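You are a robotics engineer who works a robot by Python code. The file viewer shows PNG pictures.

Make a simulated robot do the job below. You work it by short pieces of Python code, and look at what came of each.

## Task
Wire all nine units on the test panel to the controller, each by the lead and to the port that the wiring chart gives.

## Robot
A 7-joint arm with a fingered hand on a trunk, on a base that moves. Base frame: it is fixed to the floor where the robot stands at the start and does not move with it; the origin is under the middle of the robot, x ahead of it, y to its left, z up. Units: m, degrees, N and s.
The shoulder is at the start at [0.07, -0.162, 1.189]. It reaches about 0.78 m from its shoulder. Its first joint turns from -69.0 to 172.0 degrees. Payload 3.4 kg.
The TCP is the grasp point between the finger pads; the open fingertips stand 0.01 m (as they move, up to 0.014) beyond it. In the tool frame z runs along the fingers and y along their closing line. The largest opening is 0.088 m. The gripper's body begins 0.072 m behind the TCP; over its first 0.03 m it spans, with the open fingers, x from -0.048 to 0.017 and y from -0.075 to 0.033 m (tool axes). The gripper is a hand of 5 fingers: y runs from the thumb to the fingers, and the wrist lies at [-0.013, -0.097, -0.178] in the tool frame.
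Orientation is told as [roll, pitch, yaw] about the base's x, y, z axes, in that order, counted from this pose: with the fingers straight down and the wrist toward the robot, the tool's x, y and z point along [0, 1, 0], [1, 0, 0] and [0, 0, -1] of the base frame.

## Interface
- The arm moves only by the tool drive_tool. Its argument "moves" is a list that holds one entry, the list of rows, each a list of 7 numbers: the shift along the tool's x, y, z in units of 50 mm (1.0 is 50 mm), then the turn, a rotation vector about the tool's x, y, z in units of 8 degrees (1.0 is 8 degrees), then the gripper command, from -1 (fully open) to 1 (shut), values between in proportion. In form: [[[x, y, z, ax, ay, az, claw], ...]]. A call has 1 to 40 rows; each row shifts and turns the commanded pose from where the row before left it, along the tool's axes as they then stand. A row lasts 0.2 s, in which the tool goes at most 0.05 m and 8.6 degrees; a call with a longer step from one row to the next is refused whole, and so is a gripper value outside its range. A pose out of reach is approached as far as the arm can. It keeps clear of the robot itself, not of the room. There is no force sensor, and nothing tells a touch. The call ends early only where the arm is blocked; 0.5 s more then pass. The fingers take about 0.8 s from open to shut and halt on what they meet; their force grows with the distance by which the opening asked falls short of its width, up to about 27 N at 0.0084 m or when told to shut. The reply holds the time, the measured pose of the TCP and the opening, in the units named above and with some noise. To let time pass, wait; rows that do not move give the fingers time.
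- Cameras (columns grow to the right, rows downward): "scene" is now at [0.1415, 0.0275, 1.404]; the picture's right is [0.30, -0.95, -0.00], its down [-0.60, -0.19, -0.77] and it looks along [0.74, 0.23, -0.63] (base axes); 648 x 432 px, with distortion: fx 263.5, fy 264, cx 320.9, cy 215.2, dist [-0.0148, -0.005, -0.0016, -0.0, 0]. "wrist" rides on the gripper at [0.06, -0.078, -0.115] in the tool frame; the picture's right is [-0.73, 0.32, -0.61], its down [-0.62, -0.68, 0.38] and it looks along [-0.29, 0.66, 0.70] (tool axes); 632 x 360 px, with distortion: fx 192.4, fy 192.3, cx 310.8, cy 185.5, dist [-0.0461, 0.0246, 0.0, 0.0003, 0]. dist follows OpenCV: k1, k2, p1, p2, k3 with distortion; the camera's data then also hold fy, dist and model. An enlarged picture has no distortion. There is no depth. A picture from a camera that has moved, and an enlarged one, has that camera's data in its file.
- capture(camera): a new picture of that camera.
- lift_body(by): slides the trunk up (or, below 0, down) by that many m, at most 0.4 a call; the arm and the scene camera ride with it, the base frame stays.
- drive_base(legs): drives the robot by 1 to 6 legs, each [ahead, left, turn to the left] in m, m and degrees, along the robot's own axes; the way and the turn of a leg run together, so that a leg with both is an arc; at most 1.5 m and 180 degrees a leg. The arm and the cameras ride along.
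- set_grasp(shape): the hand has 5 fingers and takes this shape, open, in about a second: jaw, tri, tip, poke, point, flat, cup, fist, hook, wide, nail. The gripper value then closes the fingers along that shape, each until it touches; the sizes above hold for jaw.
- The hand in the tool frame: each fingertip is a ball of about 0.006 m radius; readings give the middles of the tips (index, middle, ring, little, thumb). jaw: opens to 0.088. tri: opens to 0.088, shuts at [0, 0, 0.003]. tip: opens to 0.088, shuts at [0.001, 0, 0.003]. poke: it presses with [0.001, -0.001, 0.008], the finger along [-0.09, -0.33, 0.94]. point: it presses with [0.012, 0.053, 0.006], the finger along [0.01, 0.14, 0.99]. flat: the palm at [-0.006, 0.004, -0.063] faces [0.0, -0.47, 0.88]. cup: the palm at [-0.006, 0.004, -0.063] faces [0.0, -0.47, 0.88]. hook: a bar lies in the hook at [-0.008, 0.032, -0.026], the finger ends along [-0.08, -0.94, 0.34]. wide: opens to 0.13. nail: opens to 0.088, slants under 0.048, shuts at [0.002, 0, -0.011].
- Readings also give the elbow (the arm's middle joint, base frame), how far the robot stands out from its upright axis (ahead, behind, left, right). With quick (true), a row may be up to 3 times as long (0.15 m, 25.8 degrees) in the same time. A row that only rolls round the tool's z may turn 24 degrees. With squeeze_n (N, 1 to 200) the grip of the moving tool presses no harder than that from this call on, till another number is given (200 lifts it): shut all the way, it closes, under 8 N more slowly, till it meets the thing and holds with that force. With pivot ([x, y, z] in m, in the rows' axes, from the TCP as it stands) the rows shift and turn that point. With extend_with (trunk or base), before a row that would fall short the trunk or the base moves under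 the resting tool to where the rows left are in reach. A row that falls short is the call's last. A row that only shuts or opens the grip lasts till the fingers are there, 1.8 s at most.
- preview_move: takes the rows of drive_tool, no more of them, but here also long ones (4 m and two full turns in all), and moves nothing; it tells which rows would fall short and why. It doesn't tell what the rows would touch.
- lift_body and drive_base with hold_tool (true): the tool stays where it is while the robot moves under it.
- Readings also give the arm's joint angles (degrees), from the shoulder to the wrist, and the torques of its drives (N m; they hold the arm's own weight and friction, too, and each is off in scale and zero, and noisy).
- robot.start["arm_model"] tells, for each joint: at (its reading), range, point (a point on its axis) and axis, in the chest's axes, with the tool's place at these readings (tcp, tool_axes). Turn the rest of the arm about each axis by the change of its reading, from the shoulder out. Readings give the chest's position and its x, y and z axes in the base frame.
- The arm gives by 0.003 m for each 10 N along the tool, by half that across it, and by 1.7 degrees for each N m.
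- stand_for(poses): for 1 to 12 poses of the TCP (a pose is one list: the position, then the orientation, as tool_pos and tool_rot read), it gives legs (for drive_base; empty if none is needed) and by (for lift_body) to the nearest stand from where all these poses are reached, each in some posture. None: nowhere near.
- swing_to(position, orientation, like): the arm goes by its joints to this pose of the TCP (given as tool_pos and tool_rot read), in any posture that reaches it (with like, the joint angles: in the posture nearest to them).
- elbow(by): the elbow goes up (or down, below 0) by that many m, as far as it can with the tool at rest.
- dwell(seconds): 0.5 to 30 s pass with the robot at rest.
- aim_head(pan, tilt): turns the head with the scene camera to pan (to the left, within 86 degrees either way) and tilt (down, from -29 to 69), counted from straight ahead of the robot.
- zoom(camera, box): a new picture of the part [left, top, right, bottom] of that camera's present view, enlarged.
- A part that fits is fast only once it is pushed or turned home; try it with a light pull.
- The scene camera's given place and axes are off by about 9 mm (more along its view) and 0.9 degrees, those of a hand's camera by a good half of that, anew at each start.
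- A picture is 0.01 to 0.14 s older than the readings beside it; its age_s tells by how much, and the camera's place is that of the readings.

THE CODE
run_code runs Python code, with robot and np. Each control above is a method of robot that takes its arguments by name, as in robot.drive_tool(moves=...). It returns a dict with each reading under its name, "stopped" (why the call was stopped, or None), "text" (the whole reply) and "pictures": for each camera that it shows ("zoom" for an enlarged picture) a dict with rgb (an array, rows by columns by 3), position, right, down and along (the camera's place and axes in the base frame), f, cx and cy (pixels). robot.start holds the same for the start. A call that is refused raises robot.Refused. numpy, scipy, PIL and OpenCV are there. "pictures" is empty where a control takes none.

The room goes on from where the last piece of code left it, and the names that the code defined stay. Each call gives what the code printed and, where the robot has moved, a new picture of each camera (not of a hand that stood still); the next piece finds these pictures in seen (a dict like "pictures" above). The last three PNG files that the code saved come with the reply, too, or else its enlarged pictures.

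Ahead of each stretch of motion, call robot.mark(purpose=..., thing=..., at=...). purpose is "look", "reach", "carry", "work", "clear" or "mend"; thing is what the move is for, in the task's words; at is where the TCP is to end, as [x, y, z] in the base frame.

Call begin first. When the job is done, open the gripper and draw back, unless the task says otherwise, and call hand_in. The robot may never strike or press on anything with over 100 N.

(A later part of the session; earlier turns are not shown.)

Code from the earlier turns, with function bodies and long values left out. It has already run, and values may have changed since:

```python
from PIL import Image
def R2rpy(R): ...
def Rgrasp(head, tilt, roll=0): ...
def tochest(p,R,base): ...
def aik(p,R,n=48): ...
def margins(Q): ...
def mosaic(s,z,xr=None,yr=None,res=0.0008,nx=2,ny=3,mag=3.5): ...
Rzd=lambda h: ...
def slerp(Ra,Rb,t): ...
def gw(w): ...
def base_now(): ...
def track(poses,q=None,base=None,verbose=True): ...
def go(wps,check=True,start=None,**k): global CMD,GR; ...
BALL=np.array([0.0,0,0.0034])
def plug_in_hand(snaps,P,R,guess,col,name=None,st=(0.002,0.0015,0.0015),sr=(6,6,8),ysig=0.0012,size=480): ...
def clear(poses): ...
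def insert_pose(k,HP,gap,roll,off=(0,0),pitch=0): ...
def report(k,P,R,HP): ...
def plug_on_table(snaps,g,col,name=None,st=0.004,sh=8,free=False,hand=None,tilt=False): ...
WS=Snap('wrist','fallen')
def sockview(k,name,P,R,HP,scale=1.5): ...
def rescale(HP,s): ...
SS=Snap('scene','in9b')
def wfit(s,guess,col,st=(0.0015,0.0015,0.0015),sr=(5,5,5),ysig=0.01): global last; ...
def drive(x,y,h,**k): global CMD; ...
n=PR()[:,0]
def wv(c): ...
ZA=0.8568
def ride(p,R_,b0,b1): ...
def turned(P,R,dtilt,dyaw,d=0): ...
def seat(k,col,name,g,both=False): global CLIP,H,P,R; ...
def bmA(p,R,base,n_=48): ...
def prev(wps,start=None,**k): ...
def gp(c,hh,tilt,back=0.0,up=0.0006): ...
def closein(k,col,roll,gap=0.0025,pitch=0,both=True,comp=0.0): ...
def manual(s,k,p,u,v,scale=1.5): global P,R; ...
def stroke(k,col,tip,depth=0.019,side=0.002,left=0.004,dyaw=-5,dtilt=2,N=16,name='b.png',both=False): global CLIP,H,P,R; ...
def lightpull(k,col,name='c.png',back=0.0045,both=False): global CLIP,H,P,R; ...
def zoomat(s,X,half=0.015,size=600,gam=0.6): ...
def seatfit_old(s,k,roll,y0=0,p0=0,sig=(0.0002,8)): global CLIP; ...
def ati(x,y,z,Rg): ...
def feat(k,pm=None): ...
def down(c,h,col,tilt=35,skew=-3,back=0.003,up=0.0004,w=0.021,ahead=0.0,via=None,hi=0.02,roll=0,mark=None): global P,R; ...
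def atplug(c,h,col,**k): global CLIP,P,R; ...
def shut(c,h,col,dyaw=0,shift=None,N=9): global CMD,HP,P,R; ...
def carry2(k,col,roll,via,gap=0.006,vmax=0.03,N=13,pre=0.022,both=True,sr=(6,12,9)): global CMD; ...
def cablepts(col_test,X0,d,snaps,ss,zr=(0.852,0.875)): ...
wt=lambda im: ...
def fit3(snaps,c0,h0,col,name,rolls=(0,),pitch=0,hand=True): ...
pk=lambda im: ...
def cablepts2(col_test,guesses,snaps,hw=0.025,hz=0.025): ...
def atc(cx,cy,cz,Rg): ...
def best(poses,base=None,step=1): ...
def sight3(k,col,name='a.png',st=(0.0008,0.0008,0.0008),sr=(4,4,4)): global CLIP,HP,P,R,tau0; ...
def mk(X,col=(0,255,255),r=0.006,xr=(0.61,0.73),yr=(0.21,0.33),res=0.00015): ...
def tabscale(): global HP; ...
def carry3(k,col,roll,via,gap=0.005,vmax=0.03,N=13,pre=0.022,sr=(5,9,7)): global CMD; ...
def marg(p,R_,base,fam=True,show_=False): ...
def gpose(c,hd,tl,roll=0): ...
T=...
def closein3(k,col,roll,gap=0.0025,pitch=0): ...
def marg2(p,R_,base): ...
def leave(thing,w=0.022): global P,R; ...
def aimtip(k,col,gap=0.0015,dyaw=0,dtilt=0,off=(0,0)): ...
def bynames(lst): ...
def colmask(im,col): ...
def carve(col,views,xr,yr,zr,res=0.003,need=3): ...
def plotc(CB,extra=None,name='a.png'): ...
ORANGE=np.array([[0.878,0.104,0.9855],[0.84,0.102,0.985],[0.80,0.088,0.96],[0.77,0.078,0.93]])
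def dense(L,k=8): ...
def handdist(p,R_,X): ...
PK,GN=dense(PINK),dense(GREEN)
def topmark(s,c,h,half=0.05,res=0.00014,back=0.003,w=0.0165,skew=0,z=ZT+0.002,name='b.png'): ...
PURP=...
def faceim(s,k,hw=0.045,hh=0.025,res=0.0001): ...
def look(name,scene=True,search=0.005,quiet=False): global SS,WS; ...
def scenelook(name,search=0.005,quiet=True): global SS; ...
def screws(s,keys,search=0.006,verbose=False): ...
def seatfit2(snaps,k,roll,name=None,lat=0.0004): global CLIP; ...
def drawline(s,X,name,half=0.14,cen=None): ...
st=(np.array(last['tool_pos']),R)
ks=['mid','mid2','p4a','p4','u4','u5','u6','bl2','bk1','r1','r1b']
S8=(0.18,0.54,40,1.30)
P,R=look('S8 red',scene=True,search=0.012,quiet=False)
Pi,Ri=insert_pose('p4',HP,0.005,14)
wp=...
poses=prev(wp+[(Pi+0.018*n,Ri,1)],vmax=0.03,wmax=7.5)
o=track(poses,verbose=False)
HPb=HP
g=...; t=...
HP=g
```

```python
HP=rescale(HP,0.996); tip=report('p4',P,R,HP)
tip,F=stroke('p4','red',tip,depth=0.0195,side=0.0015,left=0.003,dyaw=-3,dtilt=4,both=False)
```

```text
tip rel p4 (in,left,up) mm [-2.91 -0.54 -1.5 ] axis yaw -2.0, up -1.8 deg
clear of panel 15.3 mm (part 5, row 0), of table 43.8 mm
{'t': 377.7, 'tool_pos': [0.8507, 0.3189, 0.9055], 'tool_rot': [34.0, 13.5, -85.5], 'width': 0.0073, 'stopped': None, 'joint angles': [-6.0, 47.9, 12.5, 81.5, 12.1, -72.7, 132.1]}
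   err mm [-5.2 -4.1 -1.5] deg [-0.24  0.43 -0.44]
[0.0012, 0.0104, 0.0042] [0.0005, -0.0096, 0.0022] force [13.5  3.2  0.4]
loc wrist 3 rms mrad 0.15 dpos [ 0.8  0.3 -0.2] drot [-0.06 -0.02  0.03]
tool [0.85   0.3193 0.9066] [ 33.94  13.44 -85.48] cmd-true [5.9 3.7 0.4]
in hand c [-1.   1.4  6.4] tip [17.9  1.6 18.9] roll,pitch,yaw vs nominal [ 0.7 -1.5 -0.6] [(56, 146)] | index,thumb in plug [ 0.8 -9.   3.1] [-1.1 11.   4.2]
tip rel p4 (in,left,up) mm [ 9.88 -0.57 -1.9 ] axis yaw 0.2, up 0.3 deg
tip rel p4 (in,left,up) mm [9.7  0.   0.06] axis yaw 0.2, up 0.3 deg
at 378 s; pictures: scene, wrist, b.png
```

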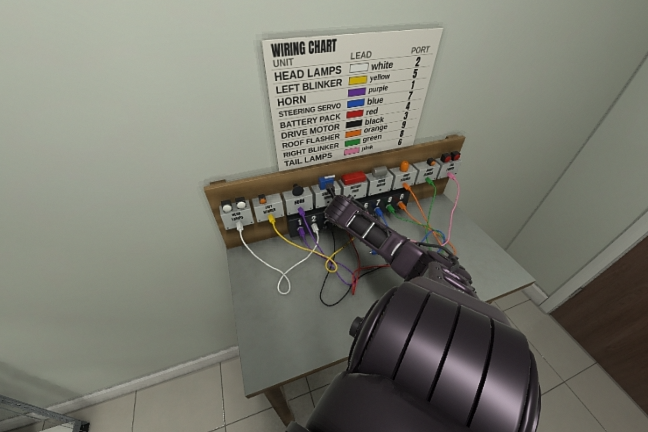

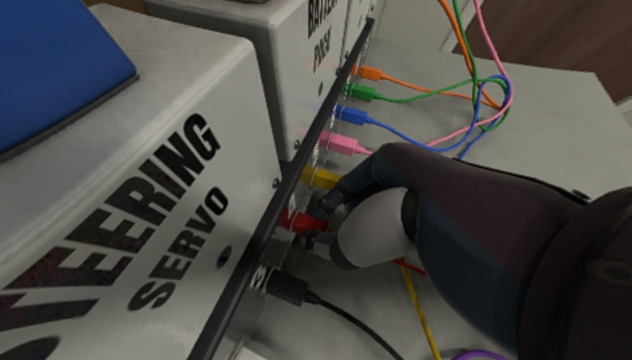

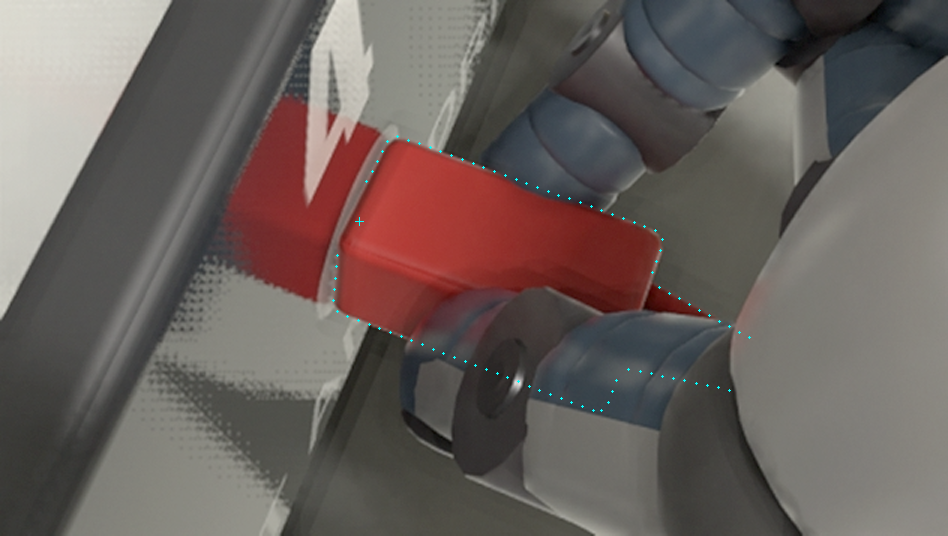

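```python
F=lightpull('p4','red',back=0.0065,both=False)
```

```text
{'t': 378.7, 'tool_pos': [0.8468, 0.3187, 0.9059], 'tool_rot': [34.5, 13.7, -85.1], 'width': 0.0071, 'stopped': None, 'joint angles': [-8.8, 47.5, 14.3, 84.2, 11.9, -72.7, 132.8]}
   err mm [ 3.2  0.9 -0.7] deg [ 0.   -0.04 -0.15]
pull force [-5.   0.5  2.4] [0.0015, 0.0092, 0.0027] [0.0019, -0.011, 0.0021]
loc wrist 3 rms mrad 0.13 dpos [-0.6  0.7  0.3] drot [0.04 0.01 0.08]
tool [0.8467 0.3191 0.9064] [ 34.5   13.65 -85.1 ] cmd-true [-3.1 -1.2  0.2]
in hand c [1.6 1.3 8.3] tip [20.2  2.2 21.2] roll,pitch,yaw vs nominal [ 4.1 -0.4 -2.1] [(61, 147)] | index,thumb in plug [-3.  -7.6  5.1] [-3.7 12.5  4.4]
tip rel p4 (in,left,up) mm [ 9.91 -0.78 -2.55] axis yaw -0.8, up -0.6 deg
tip rel p4 (in,left,up) mm [ 9.6  -0.08 -0.12] axis yaw -0.8, up -0.6 deg
at 379 s; pictures: scene, wrist, c.png
```

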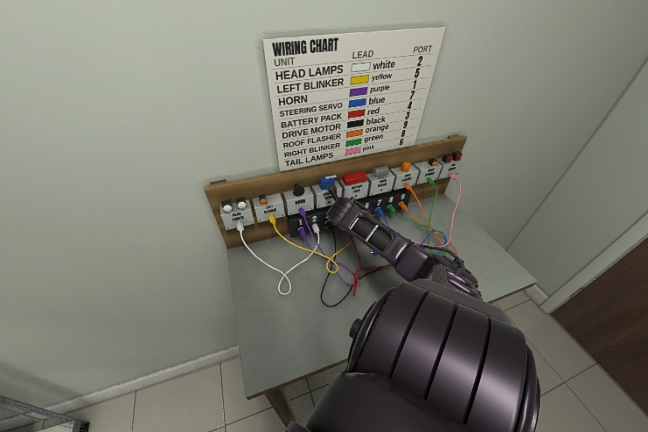

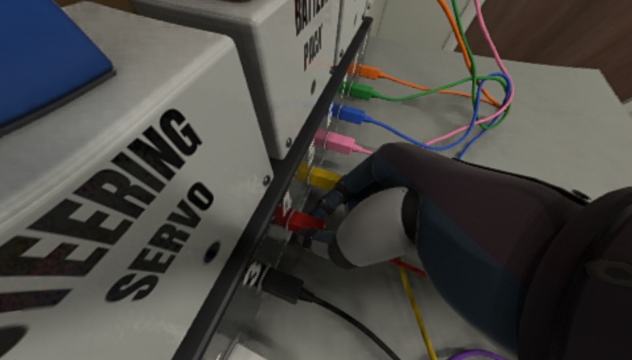

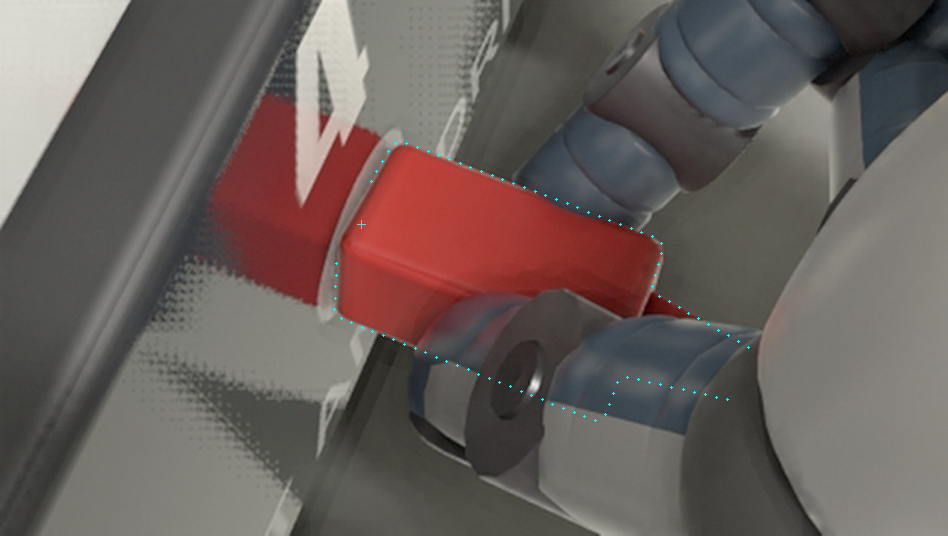

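```python
P1=P-0.03*R[:,2]-0.008*n+[0,0,0.006]
wp=[(P1,R,gw(0.022)),(np.array([0.77,0.28,0.965]),Rgrasp(28,31,8),gw(0.022)),(np.array([0.715,0.205,0.945]),Rgrasp(62,27,0),gw(0.022))]
poses=prev(wp,vmax=0.04,wmax=8); clear(poses)
leave('red plug in port 4')
robot.mark(purpose='reach',thing='blue lead (free plug)',at=[0.743,0.238,0.86])
go(wp,start=(P,R),vmax=0.04,wmax=8)
P,R=look('blue hover',scene=True,quiet=True)
Image.fromarray(mosaic(SS,ZA,(0.50,0.88),(-0.02,0.5),res=0.0005)).save('a.png')
```

```text
10 every row is in reach

clear of panel 30.9 mm (part 5, row 0), of table 59.7 mm
{'t': 380.0, 'tool_pos': [0.8434, 0.3176, 0.9074], 'tool_rot': [34.4, 13.7, -85.3], 'width': 0.0218, 'stopped': None, 'joint angles': [-9.2, 47.5, 14.6, 84.4, 12.0, -72.8, 132.8]}
{'t': 382.9, 'tool_pos': [0.7149, 0.2045, 0.9446], 'tool_rot': [27.2, 0.0, -27.9], 'width': 0.0218, 'stopped': None, 'joint angles': [-65.2, 43.0, 49.8, 94.2, 63.0, -25.3, 48.6]}
   err mm [-0.1 -0.5 -0.4] deg [ 0.18 -0.09  0.1 ]
tool [0.7145 0.2054 0.9438] [ 27.29  -0.14 -27.81] cmd-true [ 0.5 -0.4  1.2]
at 383 s; pictures: scene, wrist, a.png
```

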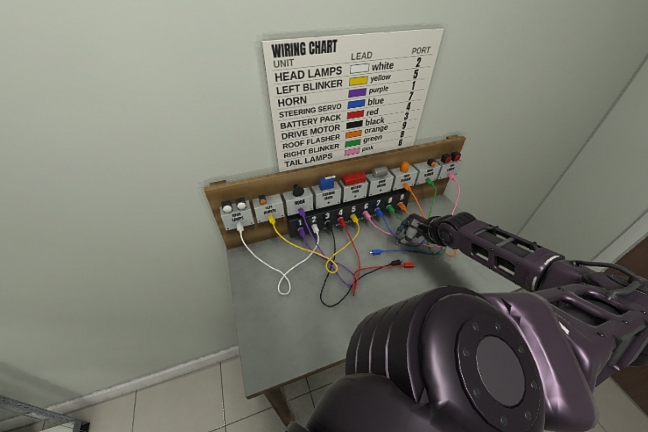

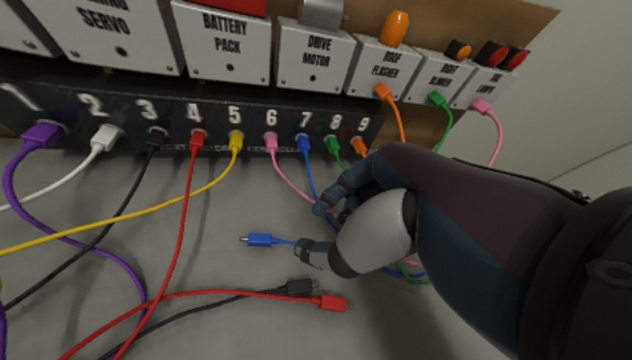

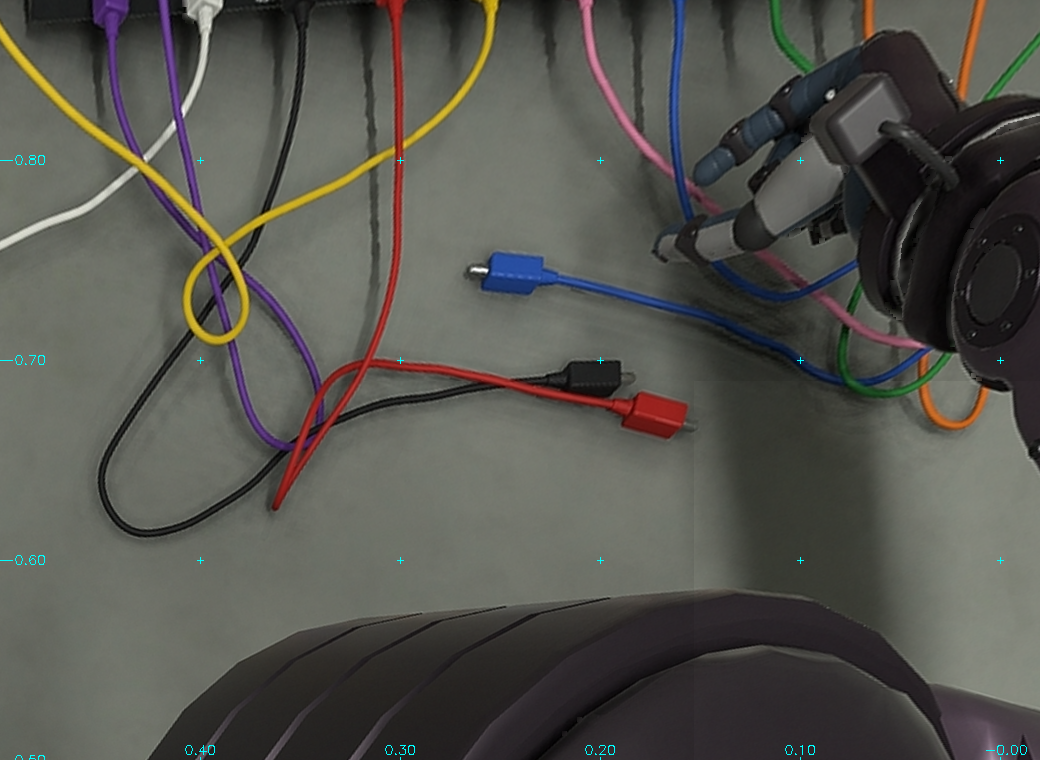

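```python
hd_=(P,R,last['fingertips'])
cR,hR=plug_on_table([WS,SS],(0.672,0.173,-100),'red','a.png',free=True,tilt=True,hand=hd_)
cK,hK=plug_on_table([WS,SS],(0.692,0.203,-88),'black','b.png',free=True,tilt=True,hand=hd_)
cB,hB=plug_on_table([WS,SS],(0.744,0.243,87),'blue','c.png',free=True,tilt=True,hand=hd_)
b8=base_now(); print(b8)
for bs in [b8,(*b8[:3],1.24),(*b8[:3],1.18),(0.22,0.58,45,1.3),(0.22,0.58,45,1.24),(0.22,0.64,45,1.24)]:
    print(np.round(bs,2),'red',[(hd,tl,marg(*gpose(cR,hd,tl),bs)[0]) for hd in (-75,-85,-95) for tl in (27,34)],'u5',marg(*T['u5'],bs)[0],'u4',marg(*T['u4'],bs)[0],'u6',marg(*T['u6'],bs)[0])
```

```text
plug [0.6722 0.1734 0.8571] [   3.5    0.8 -105.1] [(128, 172), (162, 175)]
plug [0.6903 0.2052 0.8566] [ -0.2  -0.4 -89.1] [(140, 175), (139, 164)]
plug [0.743  0.2441 0.8569] [-6.8  0.1 84. ] [(168, 181), (154, 169)]
(0.1819, 0.5357, 39.8, 1.3016)
[ 0.18  0.54 39.8   1.3 ] red [(-75, 27, 12), (-75, 34, 11), (-85, 27, 8), (-85, 34, 9), (-95, 27, 3), (-95, 34, 2)] u5 30 u4 26 u6 47
[ 0.18  0.54 39.8   1.24] red [(-75, 27, 7), (-75, 34, 7), (-85, 27, 0), (-85, 34, 0), (-95, 27, -1), (-95, 34, -1)] u5 32 u4 28 u6 43
[ 0.18  0.54 39.8   1.18] red [(-75, 27, 13), (-75, 34, 13), (-85, 27, 10), (-85, 34, 7), (-95, 27, 5), (-95, 34, 0)] u5 37 u4 32 u6 38
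[ 0.22  0.58 45.    1.3 ] red [(-75, 27, 17), (-75, 34, 20), (-85, 27, 9), (-85, 34, 15), (-95, 27, 5), (-95, 34, 10)] u5 36 u4 35 u6 35
[ 0.22  0.58 45.    1.24] red [(-75, 27, 14), (-75, 34, 18), (-85, 27, 11), (-85, 34, 7), (-95, 27, 4), (-95, 34, 4)] u5 35 u4 31 u6 39
[ 0.22  0.64 45.    1.24] red [(-75, 27, 14), (-75, 34, 20), (-85, 27, 4), (-85, 34, 9), (-95, 27, -3), (-95, 34, 4)] u5 38 u4 34 u6 37
at 383 s; pictures: a.png, b.png, c.png
```

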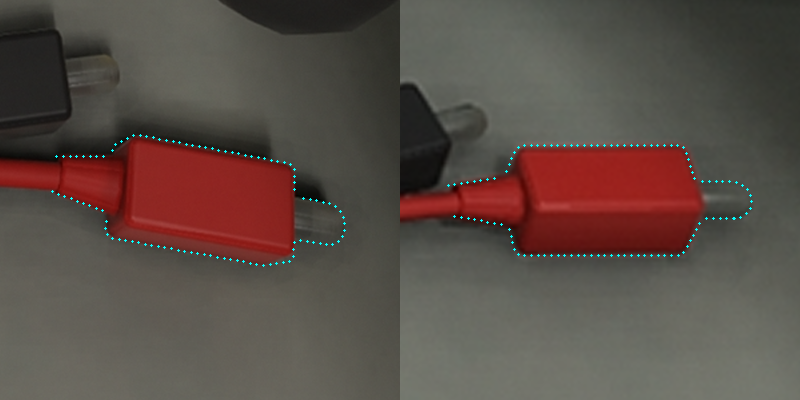

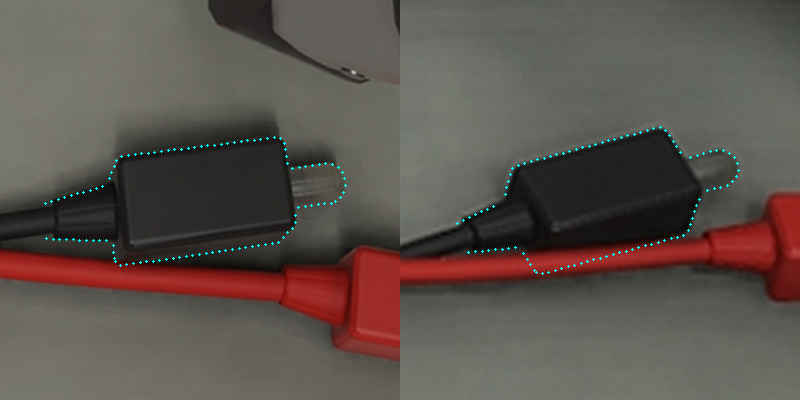

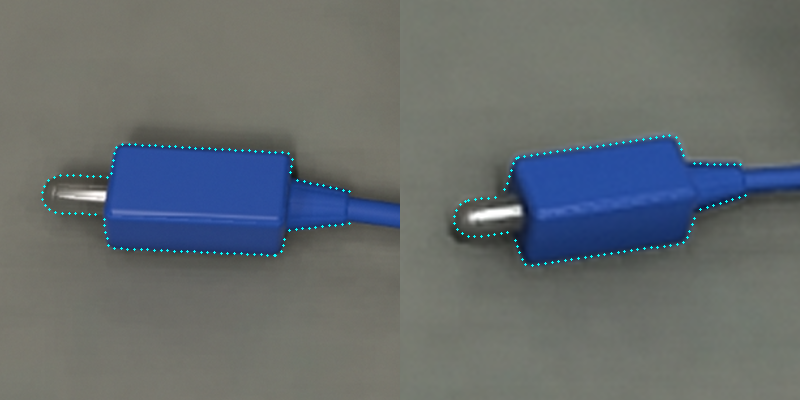

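```python
def manAll(p,R_,base,mn=0,nn=48):
    Q,EL=aik(*tochest(p,R_,base),n=nn); m=margins(Q) if len(Q) else []
    for i in np.argsort(Q[:,0]) if len(Q) else []:
        if m[i]>mn and Q[i,5]<0: print('  ',round(m[i]),np.round(Q[i]),'elbow',np.round(Rzd(base[2])@EL[i]+[base[0],base[1],base[3]],2))
for hd in (-85,-95):
    print(hd); manAll(*gpose(cR,hd,32),b8,-3)
print(last['joint angles'])
for hd,tl in ((-80,32),(-88,32),(-95,32),(-88,25),(-100,25)):
    Pg,Rg=gpose(cR,hd,tl)
    wp=[(np.array([0.69,0.18,0.945]),Rgrasp(-10,30),gw(0.022)),(Pg+[0,0,0.045],Rgrasp(hd+8,tl),gw(0.022)),(Pg+[0,0,0.015],Rg,gw(0.022)),(Pg,Rg,gw(0.022))]
    print(hd,tl,end=' '); poses=prev(wp,vmax=0.03,wmax=8)
```

```text
-85
   -3 [ 40.  25.  97.  49. -92. -84. 152.] elbow [0.57 0.44 1.09]
   0 [  42.   70. -101.   49.   97.  -81. -155.] elbow [0.58 0.3  1.2 ]
   1 [ 43.  26. 102.  49. -98. -80. 152.] elbow [0.58 0.45 1.1 ]
   4 [  46.   26.  108.   49. -105.  -77.  153.] elbow [0.58 0.45 1.11]
   7 [  49.   27.  114.   49. -112.  -74.  154.] elbow [0.59 0.45 1.12]
   3 [  50.   69. -116.   49.  104.  -78. -156.] elbow [0.59 0.3  1.2 ]
   10 [  52.   29.  119.   49. -119.  -71.  155.] elbow [0.6  0.45 1.13]
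   13 [  55.   30.  125.   49. -127.  -68.  157.] elbow [0.6  0.45 1.14]
   7 [  56.   67. -128.   49.  111.  -74. -157.] elbow [0.6  0.31 1.21]
   12 [  57.   32.  130.   49. -135.  -66.  160.] elbow [0.61 0.45 1.15]
   10 [  60.   34.  136.   49. -142.  -63.  162.] elbow [0.61 0.44 1.16]
   7 [  61.   65. -140.   49.  118.  -71. -158.] elbow [0.6  0.32 1.21]
   6 [  62.   36.  141.   49. -151.  -62.  166.] elbow [0.62 0.43 1.17]
   0 [  64.   38.  147.   49. -159.  -60.  169.] elbow [0.62 0.43 1.18]
-95
   -2 [  46.   63. -115.   33.  116.  -83. -160.] elbow [0.59 0.32 1.18]
   -2 [  47.   36.  118.   33. -115.  -83.  167.] elbow [0.59 0.41 1.13]
   0 [  49.   37.  124.   33. -122.  -81.  168.] elbow [0.6  0.41 1.14]
   0 [  50.   62. -126.   33.  123.  -81. -162.] elbow [0.59 0.33 1.18]
   2 [  51.   38.  130.   33. -129.  -79.  170.] elbow [0.6  0.4  1.14]
   2 [  53.   61. -136.   33.  131.  -79. -163.] elbow [0.6  0.33 1.18]
   1 [  53.   39.  136.   33. -137.  -78.  171.] elbow [0.6  0.4  1.15]
   -1 [  55.   41.  142.   33. -144.  -76.  173.] elbow [0.61 0.4  1.16]
   2 [  56.   59. -145.   33.  138.  -77. -165.] elbow [0.6  0.34 1.19]
[-65.2, 43.0, 49.8, 94.2, 63.0, -25.3, 48.6]
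-80 32 20 every row is in reach

-88 32 21 every row is in reach

-95 32 22 every row is in reach

-88 25 21 every row is in reach

-100 25 23 would fall short: row 23 (row 23: joint 3, 6 at its end (1 is at the shoulder); short by 0.006 m and 0.0 degrees; the last pose is in reach with the trunk moved by -0.1 m; with extend_with the robot looks for a place from which the rows are in reach)
at 383 s; pictures: scene, wrist
```

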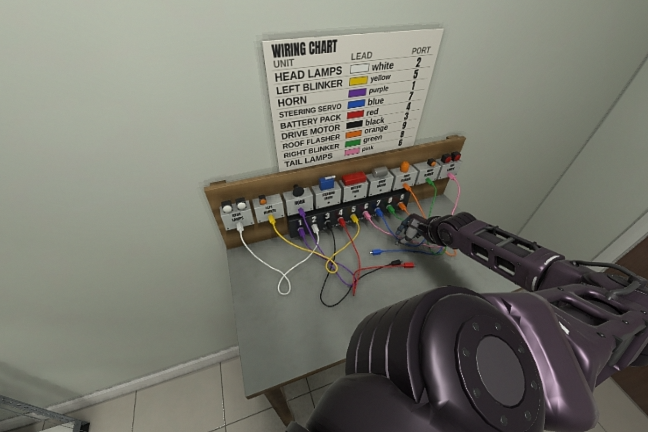

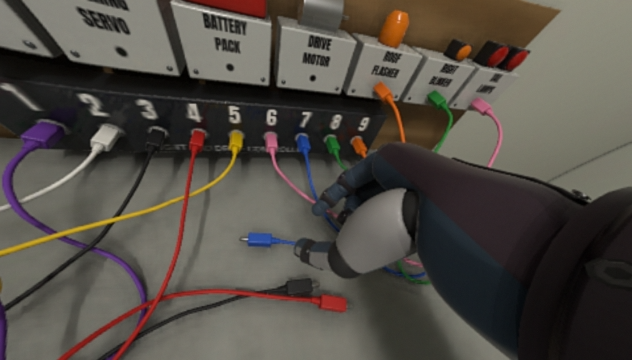

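```python
c,h=cR.copy(),hR
Rg=Rgrasp(-90,32); Pg=np.array([c[0],c[1],ZA])+Rzd(h)@[-0.001,0,0.0005]-Rg@BALL
wp=[(np.array([0.69,0.18,0.94]),Rgrasp(-10,30),gw(0.022)),(Pg+[0,0,0.04],Rgrasp(-82,32),gw(0.022)),(Pg+[0,0,0.018],Rg,gw(0.022))]
poses=prev(wp+[(Pg,Rg,gw(0.022))],vmax=0.03,wmax=8); clear(poses); print([min(handdist(p,R_,X)[0] for X in (PK,GN,dense(ORANGE),PURP)) for p,R_ in poses])
robot.mark(purpose='reach',thing='red lead (free plug)',at=list(map(float,Pg)))
go(wp,start=(P,R),vmax=0.03,wmax=8)
P,R=look('red2 hover',scene=True,quiet=True)
c,h=plug_on_table([WS],(c[0],c[1],h),'red','a.png',hand=(P,R,last['fingertips']))
ft=np.array(last['fingertips']); print([np.round(Rzd(h).T@(P+R@f-c)*1e3,1) for f in ft[[0,4]]])
```

```text
21 every row is in reach

clear of panel 53.3 mm (part 6, row 19), of table 4.8 mm
[75, 73, 73, 75, 78, 82, 80, 78, 76, 76, 76, 76, 77, 78, 79, 80, 81, 79, 75, 76, 80]
{'t': 388.4, 'tool_pos': [0.6739, 0.1764, 0.877], 'tool_rot': [32.4, -0.1, 179.8], 'width': 0.0217, 'stopped': None, 'joint angles': [49.3, 28.3, 109.1, 49.6, -108.7, -80.4, 154.7]}
   err mm [ 1.4  0.3 -1.2] deg [-0.4  0.1 -0.2]
wrist: no features
tool [0.6723 0.1756 0.8786] [ 32.45  -0.14 179.88] cmd-true [ 0.1  0.5 -0.4]
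plug [0.6724 0.1736 0.8568] [   0.     0.  -106.4] [(80, 177)]
[array([  4.6, -17.3,  17.8]), array([-5.9, 17. , 20. ])]
at 388 s; pictures: scene, wrist, a.png
```

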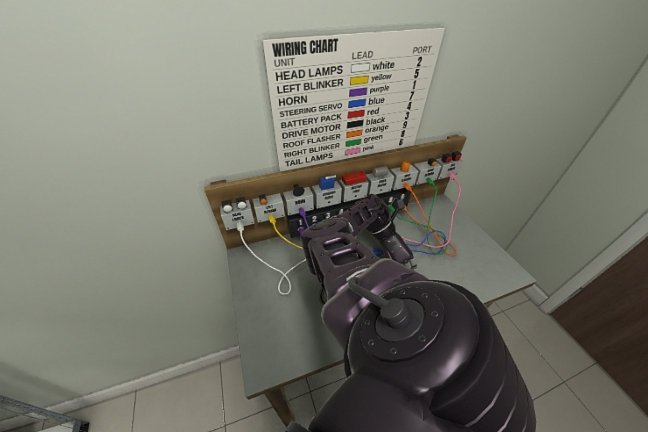

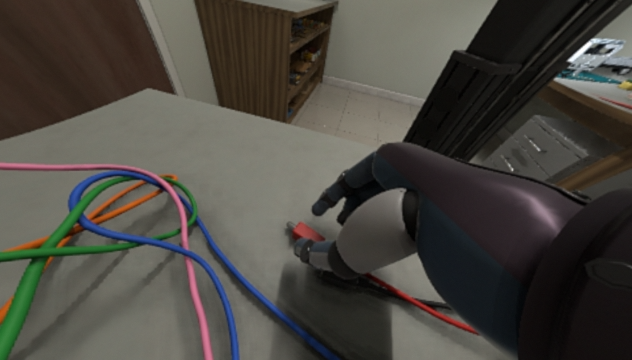

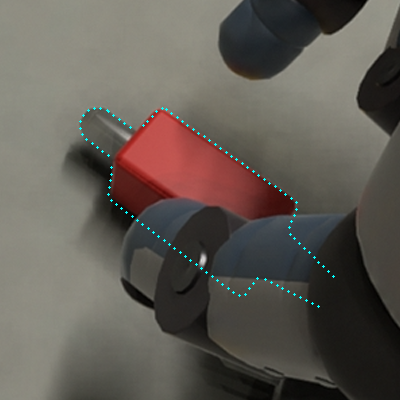

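```python
Pn,Rn=turned(P,R,0,-4); Pn=Pn+[0,0,-0.0175]
go([(Pn,Rn,gw(0.022))],start=(P,R),vmax=0.012,wmax=5)
c,h,f=atplug(c,h,'red')
```

```text
{'t': 389.3, 'tool_pos': [0.6731, 0.176, 0.8606], 'tool_rot': [32.5, -0.4, 176.1], 'width': 0.0218, 'stopped': None, 'joint angles': [49.7, 35.0, 121.1, 36.8, -120.3, -80.4, 165.8]}
   err mm [ 0.6  0.4 -0.5] deg [-0.03  0.26  0.22]
wrist: no features
tool [0.6718 0.1739 0.8616] [ 32.35  -0.31 176.19] cmd-true [ 0.7  1.7 -0.5]
plug [0.6711 0.1724 0.8568] [   0.     0.  -105.5] [(105, 176)]
index,thumb [[  3.5 -16.9   0.9]
 [ -4.2  18.1   2.9]] skew 371.7
at 389 s; pictures: scene, wrist, a.png, b.png
```

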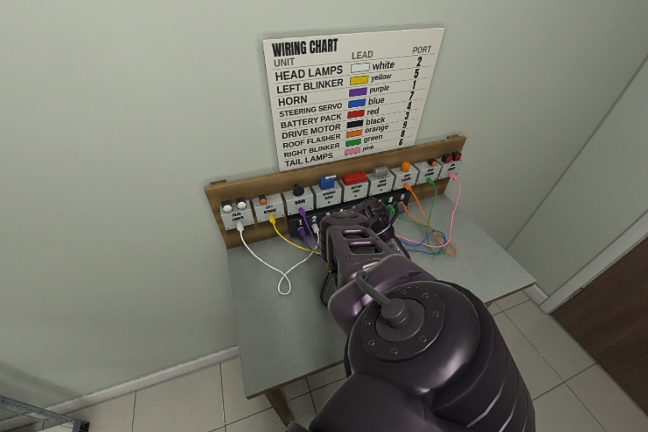

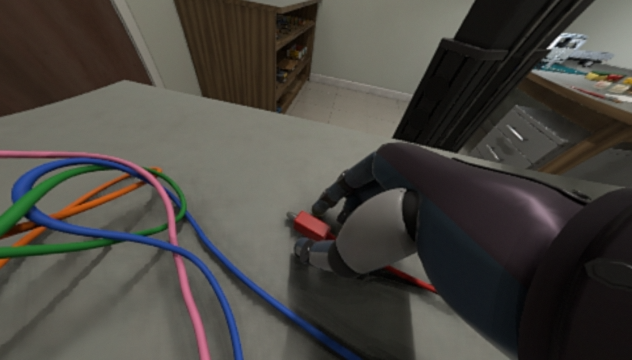

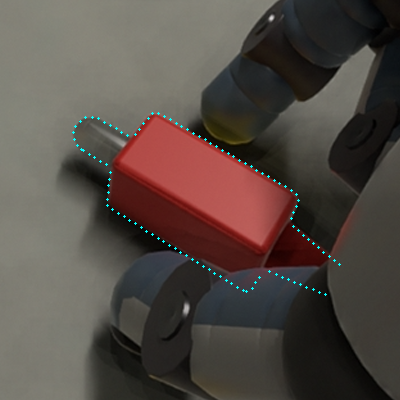

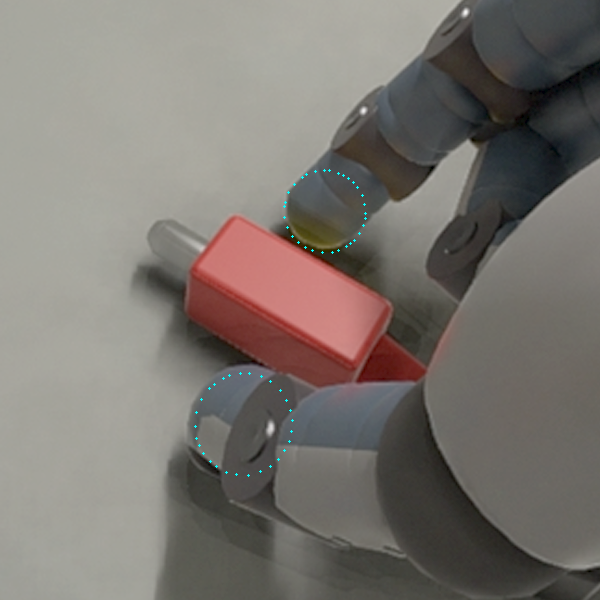

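```python
shut(c,h,'red',dyaw=-1,shift=(-0.0012,-0.0003,-0.0007)); tabscale()
via=[(P+[-0.003,0.002,0.028],Rgrasp(-82,32,0),1),(np.array([0.70,0.205,0.945]),Rgrasp(-45,32,8),1),(np.array([0.755,0.255,0.985]),Rgrasp(-12,32,22),1)]
Pi,Ri=insert_pose('u5',HP,0.005,30); print(np.round(R2rpy(Ri),1))
poses=prev(via+[(Pi-0.022*n+[0,0,0.003],slerp(via[-1][1],Ri,0.9),1),(Pi,Ri,1),(Pi+0.018*n,Ri,1)],vmax=0.03,wmax=7.5); clear(poses); o=track(poses)
```

```text
{'t': 390.1, 'tool_pos': [0.6729, 0.1755, 0.8596], 'tool_rot': [32.5, -0.4, 175.1], 'width': 0.007, 'stopped': None, 'joint angles': [49.3, 35.7, 121.2, 35.1, -119.9, -81.6, 167.1]}
[0.0014, 0.0099, 0.0035] [0.0007, -0.0129, 0.0033]
wrist: no features
tool [0.6719 0.1765 0.8623] [ 32.44  -0.34 175.18] cmd-true [ 0.6  0.3 -1.9]
in hand c [-0.1 -0.7  6.6] tip [18.8  2.4 18.7] roll,pitch,yaw vs nominal [-2.7 -2.5 -7.9] [(77, 176)] | index,thumb in plug [  1.1 -10.7   2.9] [-2.8 11.8  3.9]
plug at [0.6722 0.173  0.8566]
scale 0.9984071866595644 [-0.  -0.8  6.5]
[ 37.   29.7 -77.2]
18 every row is in reach

clear of panel 12.7 mm (part 0, row 17), of table 15.9 mm
[0.67  0.177 0.871] 6 [  55.   32.  122.   47. -124.  -75.  160.]
[0.669 0.178 0.887] 16 [  60.   27.  122.   61. -127.  -65.  150.]
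[0.67  0.18  0.899] 25 [  65.   23.  122.   71. -127.  -55.  142.]
[0.674 0.184 0.911] 28 [  65.   19.  119.   80. -118.  -50.  129.]
[0.68  0.189 0.921] 30 [  66.   16.  117.   86. -110.  -45.  118.]
[0.687 0.195 0.93 ] 30 [  69.   14.  117.   92. -103.  -39.  105.]
[0.695 0.201 0.94 ] 30 [ 71.  12. 117.  97. -93. -34.  91.]
[0.703 0.208 0.949] 30 [ 73.  12. 117. 101. -80. -33.  73.]
[0.712 0.217 0.958] 31 [ 74.  12. 116. 105. -68. -35.  56.]
[0.722 0.229 0.967] 32 [ 76.  12. 115. 108. -59. -39.  42.]
[0.733 0.24  0.976] 32 [ 78.  12. 115. 109. -53. -44.  31.]
[0.746 0.25  0.982] 32 [ 78.  13. 114. 109. -49. -49.  23.]
[0.76  0.257 0.986] 30 [ 82.  17. 115. 108. -47. -51.  13.]
[0.778 0.263 0.99 ] 28 [ 86.  21. 117. 105. -47. -53.   4.]
[0.799 0.268 0.992] 27 [ 89.  26. 118. 100. -49. -54.  -2.]
[0.823 0.27  0.992] 27 [ 91.  30. 120.  92. -52. -54.  -4.]
[0.844 0.272 0.99 ] 27 [ 89.  31. 120.  86. -54. -53.  -0.]
[0.855 0.272 0.99 ] 27 [ 89.  32. 120.  83. -56. -52.   3.]
at 390 s; pictures: scene, wrist, a.png
```

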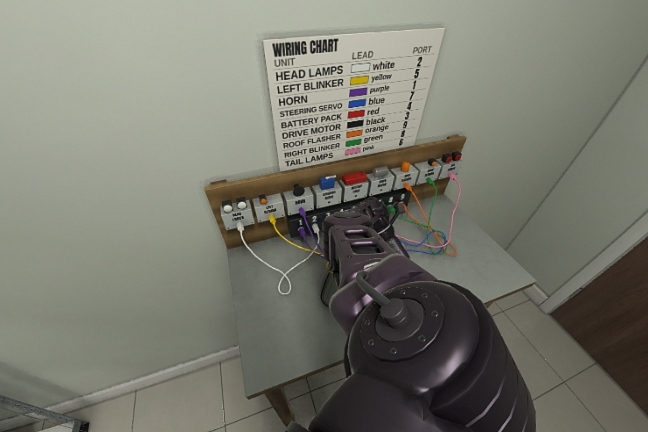

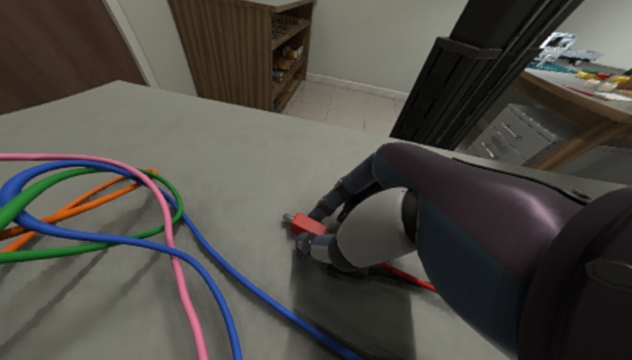

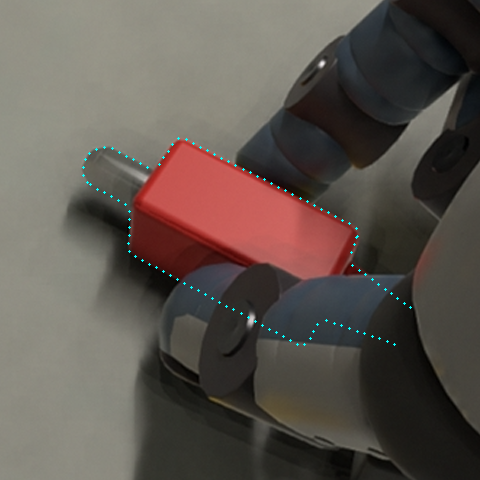

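```python
tip=carry3('u5','red',30,via,gap=0.006,sr=(5,9,10))
```

```text
clear of panel 31.7 mm (part 0, row 16), of table 15.0 mm
{'t': 394.0, 'tool_pos': [0.8371, 0.2693, 0.9899], 'tool_rot': [37.1, 29.6, -77.6], 'width': 0.0109, 'stopped': None, 'joint angles': [151.2, 67.8, 138.3, 88.5, -157.6, 8.2, 38.1]}
   err mm [ 0.8 -1.9  0.3] deg [-0.07 -0.1  -0.44]
[0.0011, 0.0082, 0.0031] [0.001, -0.0121, 0.0021]
loc wrist 3 rms mrad 0.04 dpos [-0.1 -0.1  0.1] drot [-0.08 -0.    0.08]
loc scene 11 rms mrad 0.08 dpos [ 0.1  0.1 -0.1] drot [-0.02 -0.01  0.  ]
tool [0.8365 0.2699 0.9907] [ 37.08  29.48 -77.61] cmd-true [-0.2  1.3 -1.1]
in hand c [ 1.4 -1.3  4.1] tip [22.  -0.1 13.3] roll,pitch,yaw vs nominal [ -7.6 -11.   -3.2] [(87, 177), (81, 150)] | index,thumb in plug [-0.2 -9.6 -0.5] [-1.8 10.4  3.2]
tip rel u5 (in,left,up) mm [-6.27 -2.45  7.55] axis yaw -0.6, up 9.7 deg
at 394 s; pictures: scene, wrist, a.png
```

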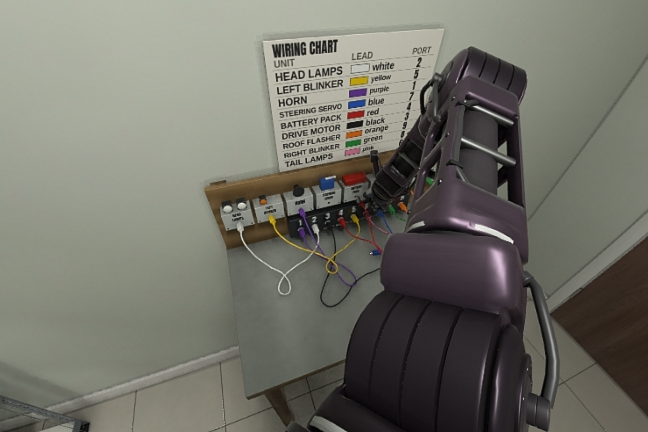

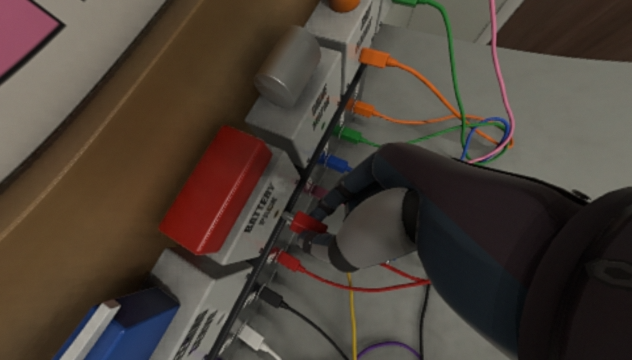

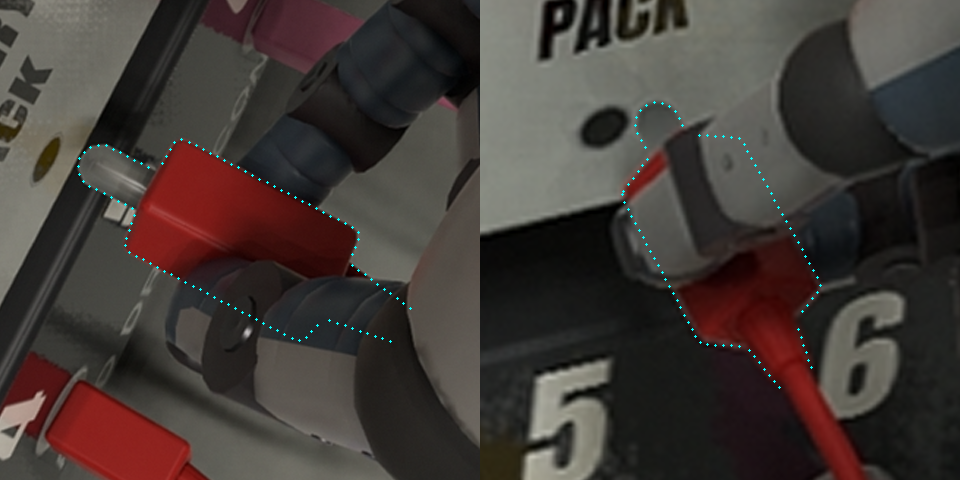

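```python
for roll,pitch in ((30,0),(35,0),(25,0),(30,-2)):
    Pa,Ra=insert_pose('u5',HP,0.0025,roll,pitch=pitch); print(roll,np.round(R2rpy(Ra),1)); clear([(Pa+0.016*n,Ra)])
    poses=prev([(Pa,Ra,1),(Pa+0.016*n,Ra,1)],vmax=0.006,wmax=4); o=track(poses[::2])
print(last['elbow'])
```

```text
30 [ 25.9  29.9 -82.6]
clear of panel 10.0 mm (part 0, row 0), of table 122.9 mm
7 every row is in reach

[0.837 0.271 0.99 ] 7 [ 147.   66.  140.   87. -151.    5.   33.]
[0.84  0.272 0.988] 4 [ 129.   57.  143.   81. -138.   -8.   33.]
[0.85  0.273 0.988] 3 [ 125.   55.  144.   78. -140.  -11.   38.]
[0.856 0.273 0.988] 3 [ 122.   54.  144.   76. -135.  -14.   35.]
35 [ 26.2  34.9 -82.4]
clear of panel 10.0 mm (part 0, row 0), of table 119.9 mm
7 every row is in reach

[0.837 0.27  0.99 ] 5 [ 147.   66.  140.   87. -159.    4.   42.]
[0.84  0.272 0.987] 4 [ 135.   62.  143.   79. -157.  -10.   47.]
[0.85  0.273 0.987] 2 [ 130.   60.  145.   75. -154.  -15.   47.]
[0.856 0.273 0.987] 0 [ 128.   61.  147.   73. -156.  -16.   50.]
25 [ 25.5  25.  -82.8]
clear of panel 10.0 mm (part 0, row 0), of table 125.8 mm
7 every row is in reach

[0.837 0.271 0.99 ] 6 [ 147.   66.  141.   88. -149.    7.   31.]
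[0.839 0.272 0.988] 4 [ 128.   54.  143.   84. -122.   -3.   17.]
[0.849 0.273 0.988] 5 [ 121.   50.  142.   81. -121.   -9.   23.]
[0.856 0.274 0.988] 5 [ 118.   49.  142.   78. -119.  -11.   24.]
30 [ 28.2  29.8 -81.5]
clear of panel 10.5 mm (part 0, row 0), of table 120.4 mm
6 every row is in reach

[0.837 0.271 0.989] 6 [ 147.   66.  141.   87. -148.    5.   31.]
[0.843 0.273 0.987] 3 [ 131.   58.  144.   81. -141.   -6.   34.]
[0.854 0.273 0.987] 2 [ 126.   57.  145.   78. -137.   -9.   33.]
[0.5775, 0.2782, 1.3805]
at 394 s; pictures: scene, wrist
```

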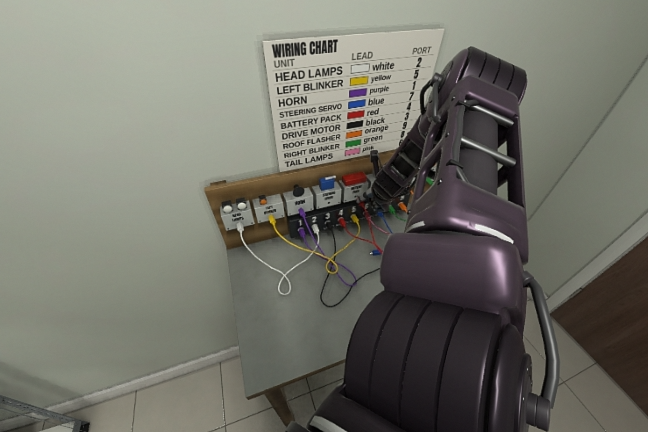

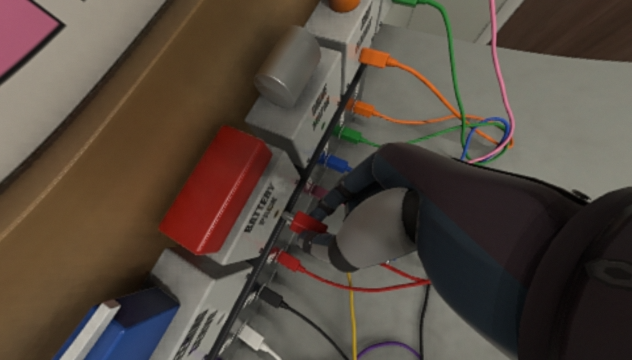

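```python
def manAll2(p,R_,base,mn=-3,nn=48):
    Q,EL=aik(*tochest(p,R_,base),n=nn); m=margins(Q)
    for i in range(len(Q)):
        if m[i]>mn and Q[i,2]>60: print('  ',round(m[i]),np.round(Q[i]),'elbow',np.round(Rzd(base[2])@EL[i]+[base[0],base[1],base[3]],2))
manAll2(P,R,base_now()); print(); Pa,Ra=insert_pose('u5',HP,-0.011,27); manAll2(Pa,Ra,base_now())
```

```text
-1 [ 50.  21.  91.  88. -26. -82.  33.] elbow [0.59 0.49 1.12]
   2 [ 55.  21.  95.  88. -30. -79.  28.] elbow [0.6  0.5  1.14]
   5 [ 60.  22.  99.  88. -34. -76.  24.] elbow [0.61 0.5  1.16]
   8 [ 66.  22. 103.  88. -38. -73.  19.] elbow [0.62 0.51 1.18]
   11 [ 71.  24. 107.  88. -42. -70.  14.] elbow [0.63 0.51 1.2 ]
   15 [ 76.  25. 110.  88. -45. -66.  10.] elbow [0.64 0.5  1.23]
   19 [ 81.  27. 114.  88. -48. -62.   6.] elbow [0.64 0.5  1.25]
   24 [ 85.  29. 117.  88. -51. -57.   1.] elbow [0.65 0.49 1.27]
   26 [ 90.  32. 121.  88. -54. -53.  -3.] elbow [0.65 0.48 1.29]
   23 [ 95.  34. 124.  88. -56. -48.  -7.] elbow [0.65 0.47 1.31]
   20 [100.  37. 127.  88. -58. -44. -11.] elbow [0.65 0.45 1.33]
   17 [105.  40. 130.  88. -60. -39. -16.] elbow [0.65 0.43 1.34]
   15 [110.  43. 132.  88. -61. -34. -20.] elbow [0.64 0.42 1.35]
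   13 [115.  46. 134.  88. -61. -29. -25.] elbow [0.64 0.4  1.37]
   11 [120.  50. 136.  88. -61. -24. -31.] elbow [0.63 0.38 1.38]
   9 [125.  53. 138.  88. -59. -19. -39.] elbow [0.62 0.36 1.38]
   8 [130.  57. 139.  88. -54. -15. -50.] elbow [0.61 0.33 1.38]
   7 [136.  61. 140.  88. -42. -10. -67.] elbow [0.6  0.31 1.39]
   7 [143.  64. 140.  88. -15.  -8. -99.] elbow [0.59 0.29 1.38]
   9 [ 151.   68.  138.   88.   21.   -8. -141.] elbow [0.58 0.28 1.38]
   3 [ 160.   71.  135.   88.   45.  -11. -169.] elbow [0.57 0.26 1.37]
   -3 [173.  75. 129.  88.  55. -15. 175.] elbow [0.55 0.24 1.36]
   -1 [  50.   21.   91.   88.  154.   82. -147.] elbow [0.59 0.49 1.12]
   2 [  55.   21.   95.   88.  150.   79. -152.] elbow [0.6  0.5  1.14]
   5 [  60.   22.   99.   88.  146.   76. -156.] elbow [0.61 0.5  1.16]
   8 [  66.   22.  103.   88.  142.   73. -161.] elbow [0.62 0.51 1.18]
   6 [  71.   24.  107.   88.  138.   70. -166.] elbow [0.63 0.51 1.2 ]
   2 [  76.   25.  110.   88.  135.   66. -170.] elbow [0.64 0.5  1.23]
   -2 [  81.   27.  114.   88.  132.   62. -174.] elbow [0.64 0.5  1.25]
   -1 [ 95.  34. 124.  88. 124.  48. 173.] elbow [0.65 0.47 1.31]
   3 [100.  37. 127.  88. 122.  44. 169.] elbow [0.65 0.45 1.33]
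   8 [105.  40. 130.  88. 120.  39. 164.] elbow [0.65 0.43 1.34]
   12 [110.  43. 132.  88. 119.  34. 160.] elbow [0.64 0.42 1.35]
   13 [115.  46. 134.  88. 119.  29. 155.] elbow [0.64 0.4  1.37]
   11 [120.  50. 136.  88. 119.  24. 149.] elbow [0.63 0.38 1.38]
   9 [125.  53. 138.  88. 121.  19. 141.] elbow [0.62 0.36 1.38]
   8 [130.  57. 139.  88. 126.  15. 130.] elbow [0.61 0.33 1.38]
   7 [136.  61. 140.  88. 138.  10. 113.] elbow [0.6  0.31 1.39]
   -1 [143.  64. 140.  88. 165.   8.  81.] elbow [0.59 0.29 1.38]
   5 [ 151.   68.  138.   88. -159.    8.   39.] elbow [0.58 0.28 1.38]
   10 [ 160.   71.  135.   88. -135.   11.   11.] elbow [0.57 0.26 1.37]
   -3 [ 173.   75.  129.   88. -125.   15.   -5.] elbow [0.55 0.24 1.36]

   -1 [ 50.  24.  83.  78. -36. -82.  42.] elbow [0.6  0.48 1.13]
   2 [ 55.  23.  87.  78. -41. -79.  38.] elbow [0.61 0.49 1.15]
   5 [ 59.  23.  91.  78. -46. -76.  35.] elbow [0.61 0.49 1.16]
   9 [ 64.  23.  96.  78. -50. -72.  31.] elbow [0.62 0.5  1.18]
   13 [ 69.  24. 100.  78. -55. -68.  28.] elbow [0.63 0.5  1.2 ]
   17 [ 73.  25. 104.  78. -59. -64.  25.] elbow [0.64 0.5  1.22]
   22 [ 78.  26. 108.  78. -63. -59.  22.] elbow [0.64 0.5  1.24]
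   26 [ 83.  28. 112.  78. -67. -55.  19.] elbow [0.64 0.49 1.26]
   31 [ 87.  29. 116.  78. -71. -50.  17.] elbow [0.65 0.49 1.28]
   27 [ 92.  31. 120.  78. -75. -45.  15.] elbow [0.65 0.48 1.3 ]
   23 [ 96.  34. 124.  78. -80. -40.  13.] elbow [0.65 0.47 1.31]
   20 [100.  36. 127.  78. -84. -35.  12.] elbow [0.65 0.45 1.33]
   16 [105.  39. 131.  78. -89. -30.  12.] elbow [0.65 0.44 1.34]
   13 [109.  42. 134.  78. -95. -25.  12.] elbow [0.64 0.42 1.35]
   10 [ 113.   45.  137.   78. -103.  -20.   14.] elbow [0.64 0.4  1.36]
   7 [ 117.   48.  140.   78. -113.  -15.   19.] elbow [0.63 0.39 1.37]
   4 [ 122.   52.  143.   78. -131.  -11.   32.] elbow [0.63 0.37 1.38]
   1 [ 126.   55.  146.   78. -163.   -8.   59.] elbow [0.62 0.35 1.38]
   -1 [130.  59. 148.  78. 154.  -8.  96.] elbow [0.61 0.33 1.38]
   -1 [  50.   24.   83.   78.  144.   82. -138.] elbow [0.6  0.48 1.13]
   2 [  55.   23.   87.   78.  139.   79. -142.] elbow [0.61 0.49 1.15]
   5 [  59.   23.   91.   78.  134.   76. -145.] elbow [0.61 0.49 1.16]
   9 [  64.   23.   96.   78.  130.   72. -149.] elbow [0.62 0.5  1.18]
   13 [  69.   24.  100.   78.  125.   68. -152.] elbow [0.63 0.5  1.2 ]
   17 [  73.   25.  104.   78.  121.   64. -155.] elbow [0.64 0.5  1.22]
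   14 [  78.   26.  108.   78.  117.   59. -158.] elbow [0.64 0.5  1.24]
   11 [  83.   28.  112.   78.  113.   55. -161.] elbow [0.64 0.49 1.26]
   9 [  87.   29.  116.   78.  109.   50. -163.] elbow [0.65 0.49 1.28]
   7 [  92.   31.  120.   78.  105.   45. -165.] elbow [0.65 0.48 1.3 ]
   5 [  96.   34.  124.   78.  100.   40. -167.] elbow [0.65 0.47 1.31]
   4 [ 100.   36.  127.   78.   96.   35. -168.] elbow [0.65 0.45 1.33]
   4 [ 105.   39.  131.   78.   91.   30. -168.] elbow [0.65 0.44 1.34]
   4 [ 109.   42.  134.   78.   85.   25. -168.] elbow [0.64 0.42 1.35]
   6 [ 113.   45.  137.   78.   77.   20. -166.] elbow [0.64 0.4  1.36]
   7 [ 117.   48.  140.   78.   67.   15. -161.] elbow [0.63 0.39 1.37]
   4 [ 122.   52.  143.   78.   49.   11. -148.] elbow [0.63 0.37 1.38]
   1 [ 126.   55.  146.   78.   17.    8. -121.] elbow [0.62 0.35 1.38]
   -1 [130.  59. 148.  78. -26.   8. -84.] elbow [0.61 0.33 1.38]
at 394 s; pictures: none, as the robot has not moved
```

```python
Pa,Ra=insert_pose('u5',HP,0.005,27,pitch=-1)
robot.mark(purpose='work',thing='red lead into BATTERY PACK',at=list(map(float,Pa+0.0146*n)))
go([(Pa,Ra,1)],start=(P,R),vmax=0.006,wmax=3)
tip=sight3('u5','red'); print(last['elbow'])
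```

```text
{'t': 395.3, 'tool_pos': [0.8385, 0.2736, 0.9856], 'tool_rot': [27.0, 27.1, -82.2], 'width': 0.0093, 'stopped': None, 'joint angles': [130.3, 56.2, 143.6, 83.8, -148.9, -2.7, 42.5]}
   err mm [ 0.9  1.3 -1.6] deg [ 0.24 -0.18 -0.09]
[0.0011, 0.0082, 0.0031] [0.001, -0.0121, 0.0021]
loc wrist 2 rms mrad 0.02 dpos [ 0.1  0.  -0.4] drot [ 0.02  0.   -0.05]
loc scene 11 rms mrad 0.06 dpos [ 0.   0.2 -0. ] drot [-0.02 -0.   -0.01]
tool [0.8392 0.2735 0.9862] [ 27.    26.97 -82.02] cmd-true [-1.6 -1.2  1. ]
in hand c [ 1.4 -1.1  4.5] tip [22.   0.1 13.7] roll,pitch,yaw vs nominal [ -5.2 -11.   -3.2] [(89, 178), (49, 138)] | index,thumb in plug [-0.3 -9.4  0.3] [-1.9 10.6  3.2]
tip rel u5 (in,left,up) mm [-3.22  1.1  -1.3 ] axis yaw 0.1, up 1.3 deg
[0.6156, 0.3416, 1.389]
at 395 s; pictures: scene, wrist, a.png
```

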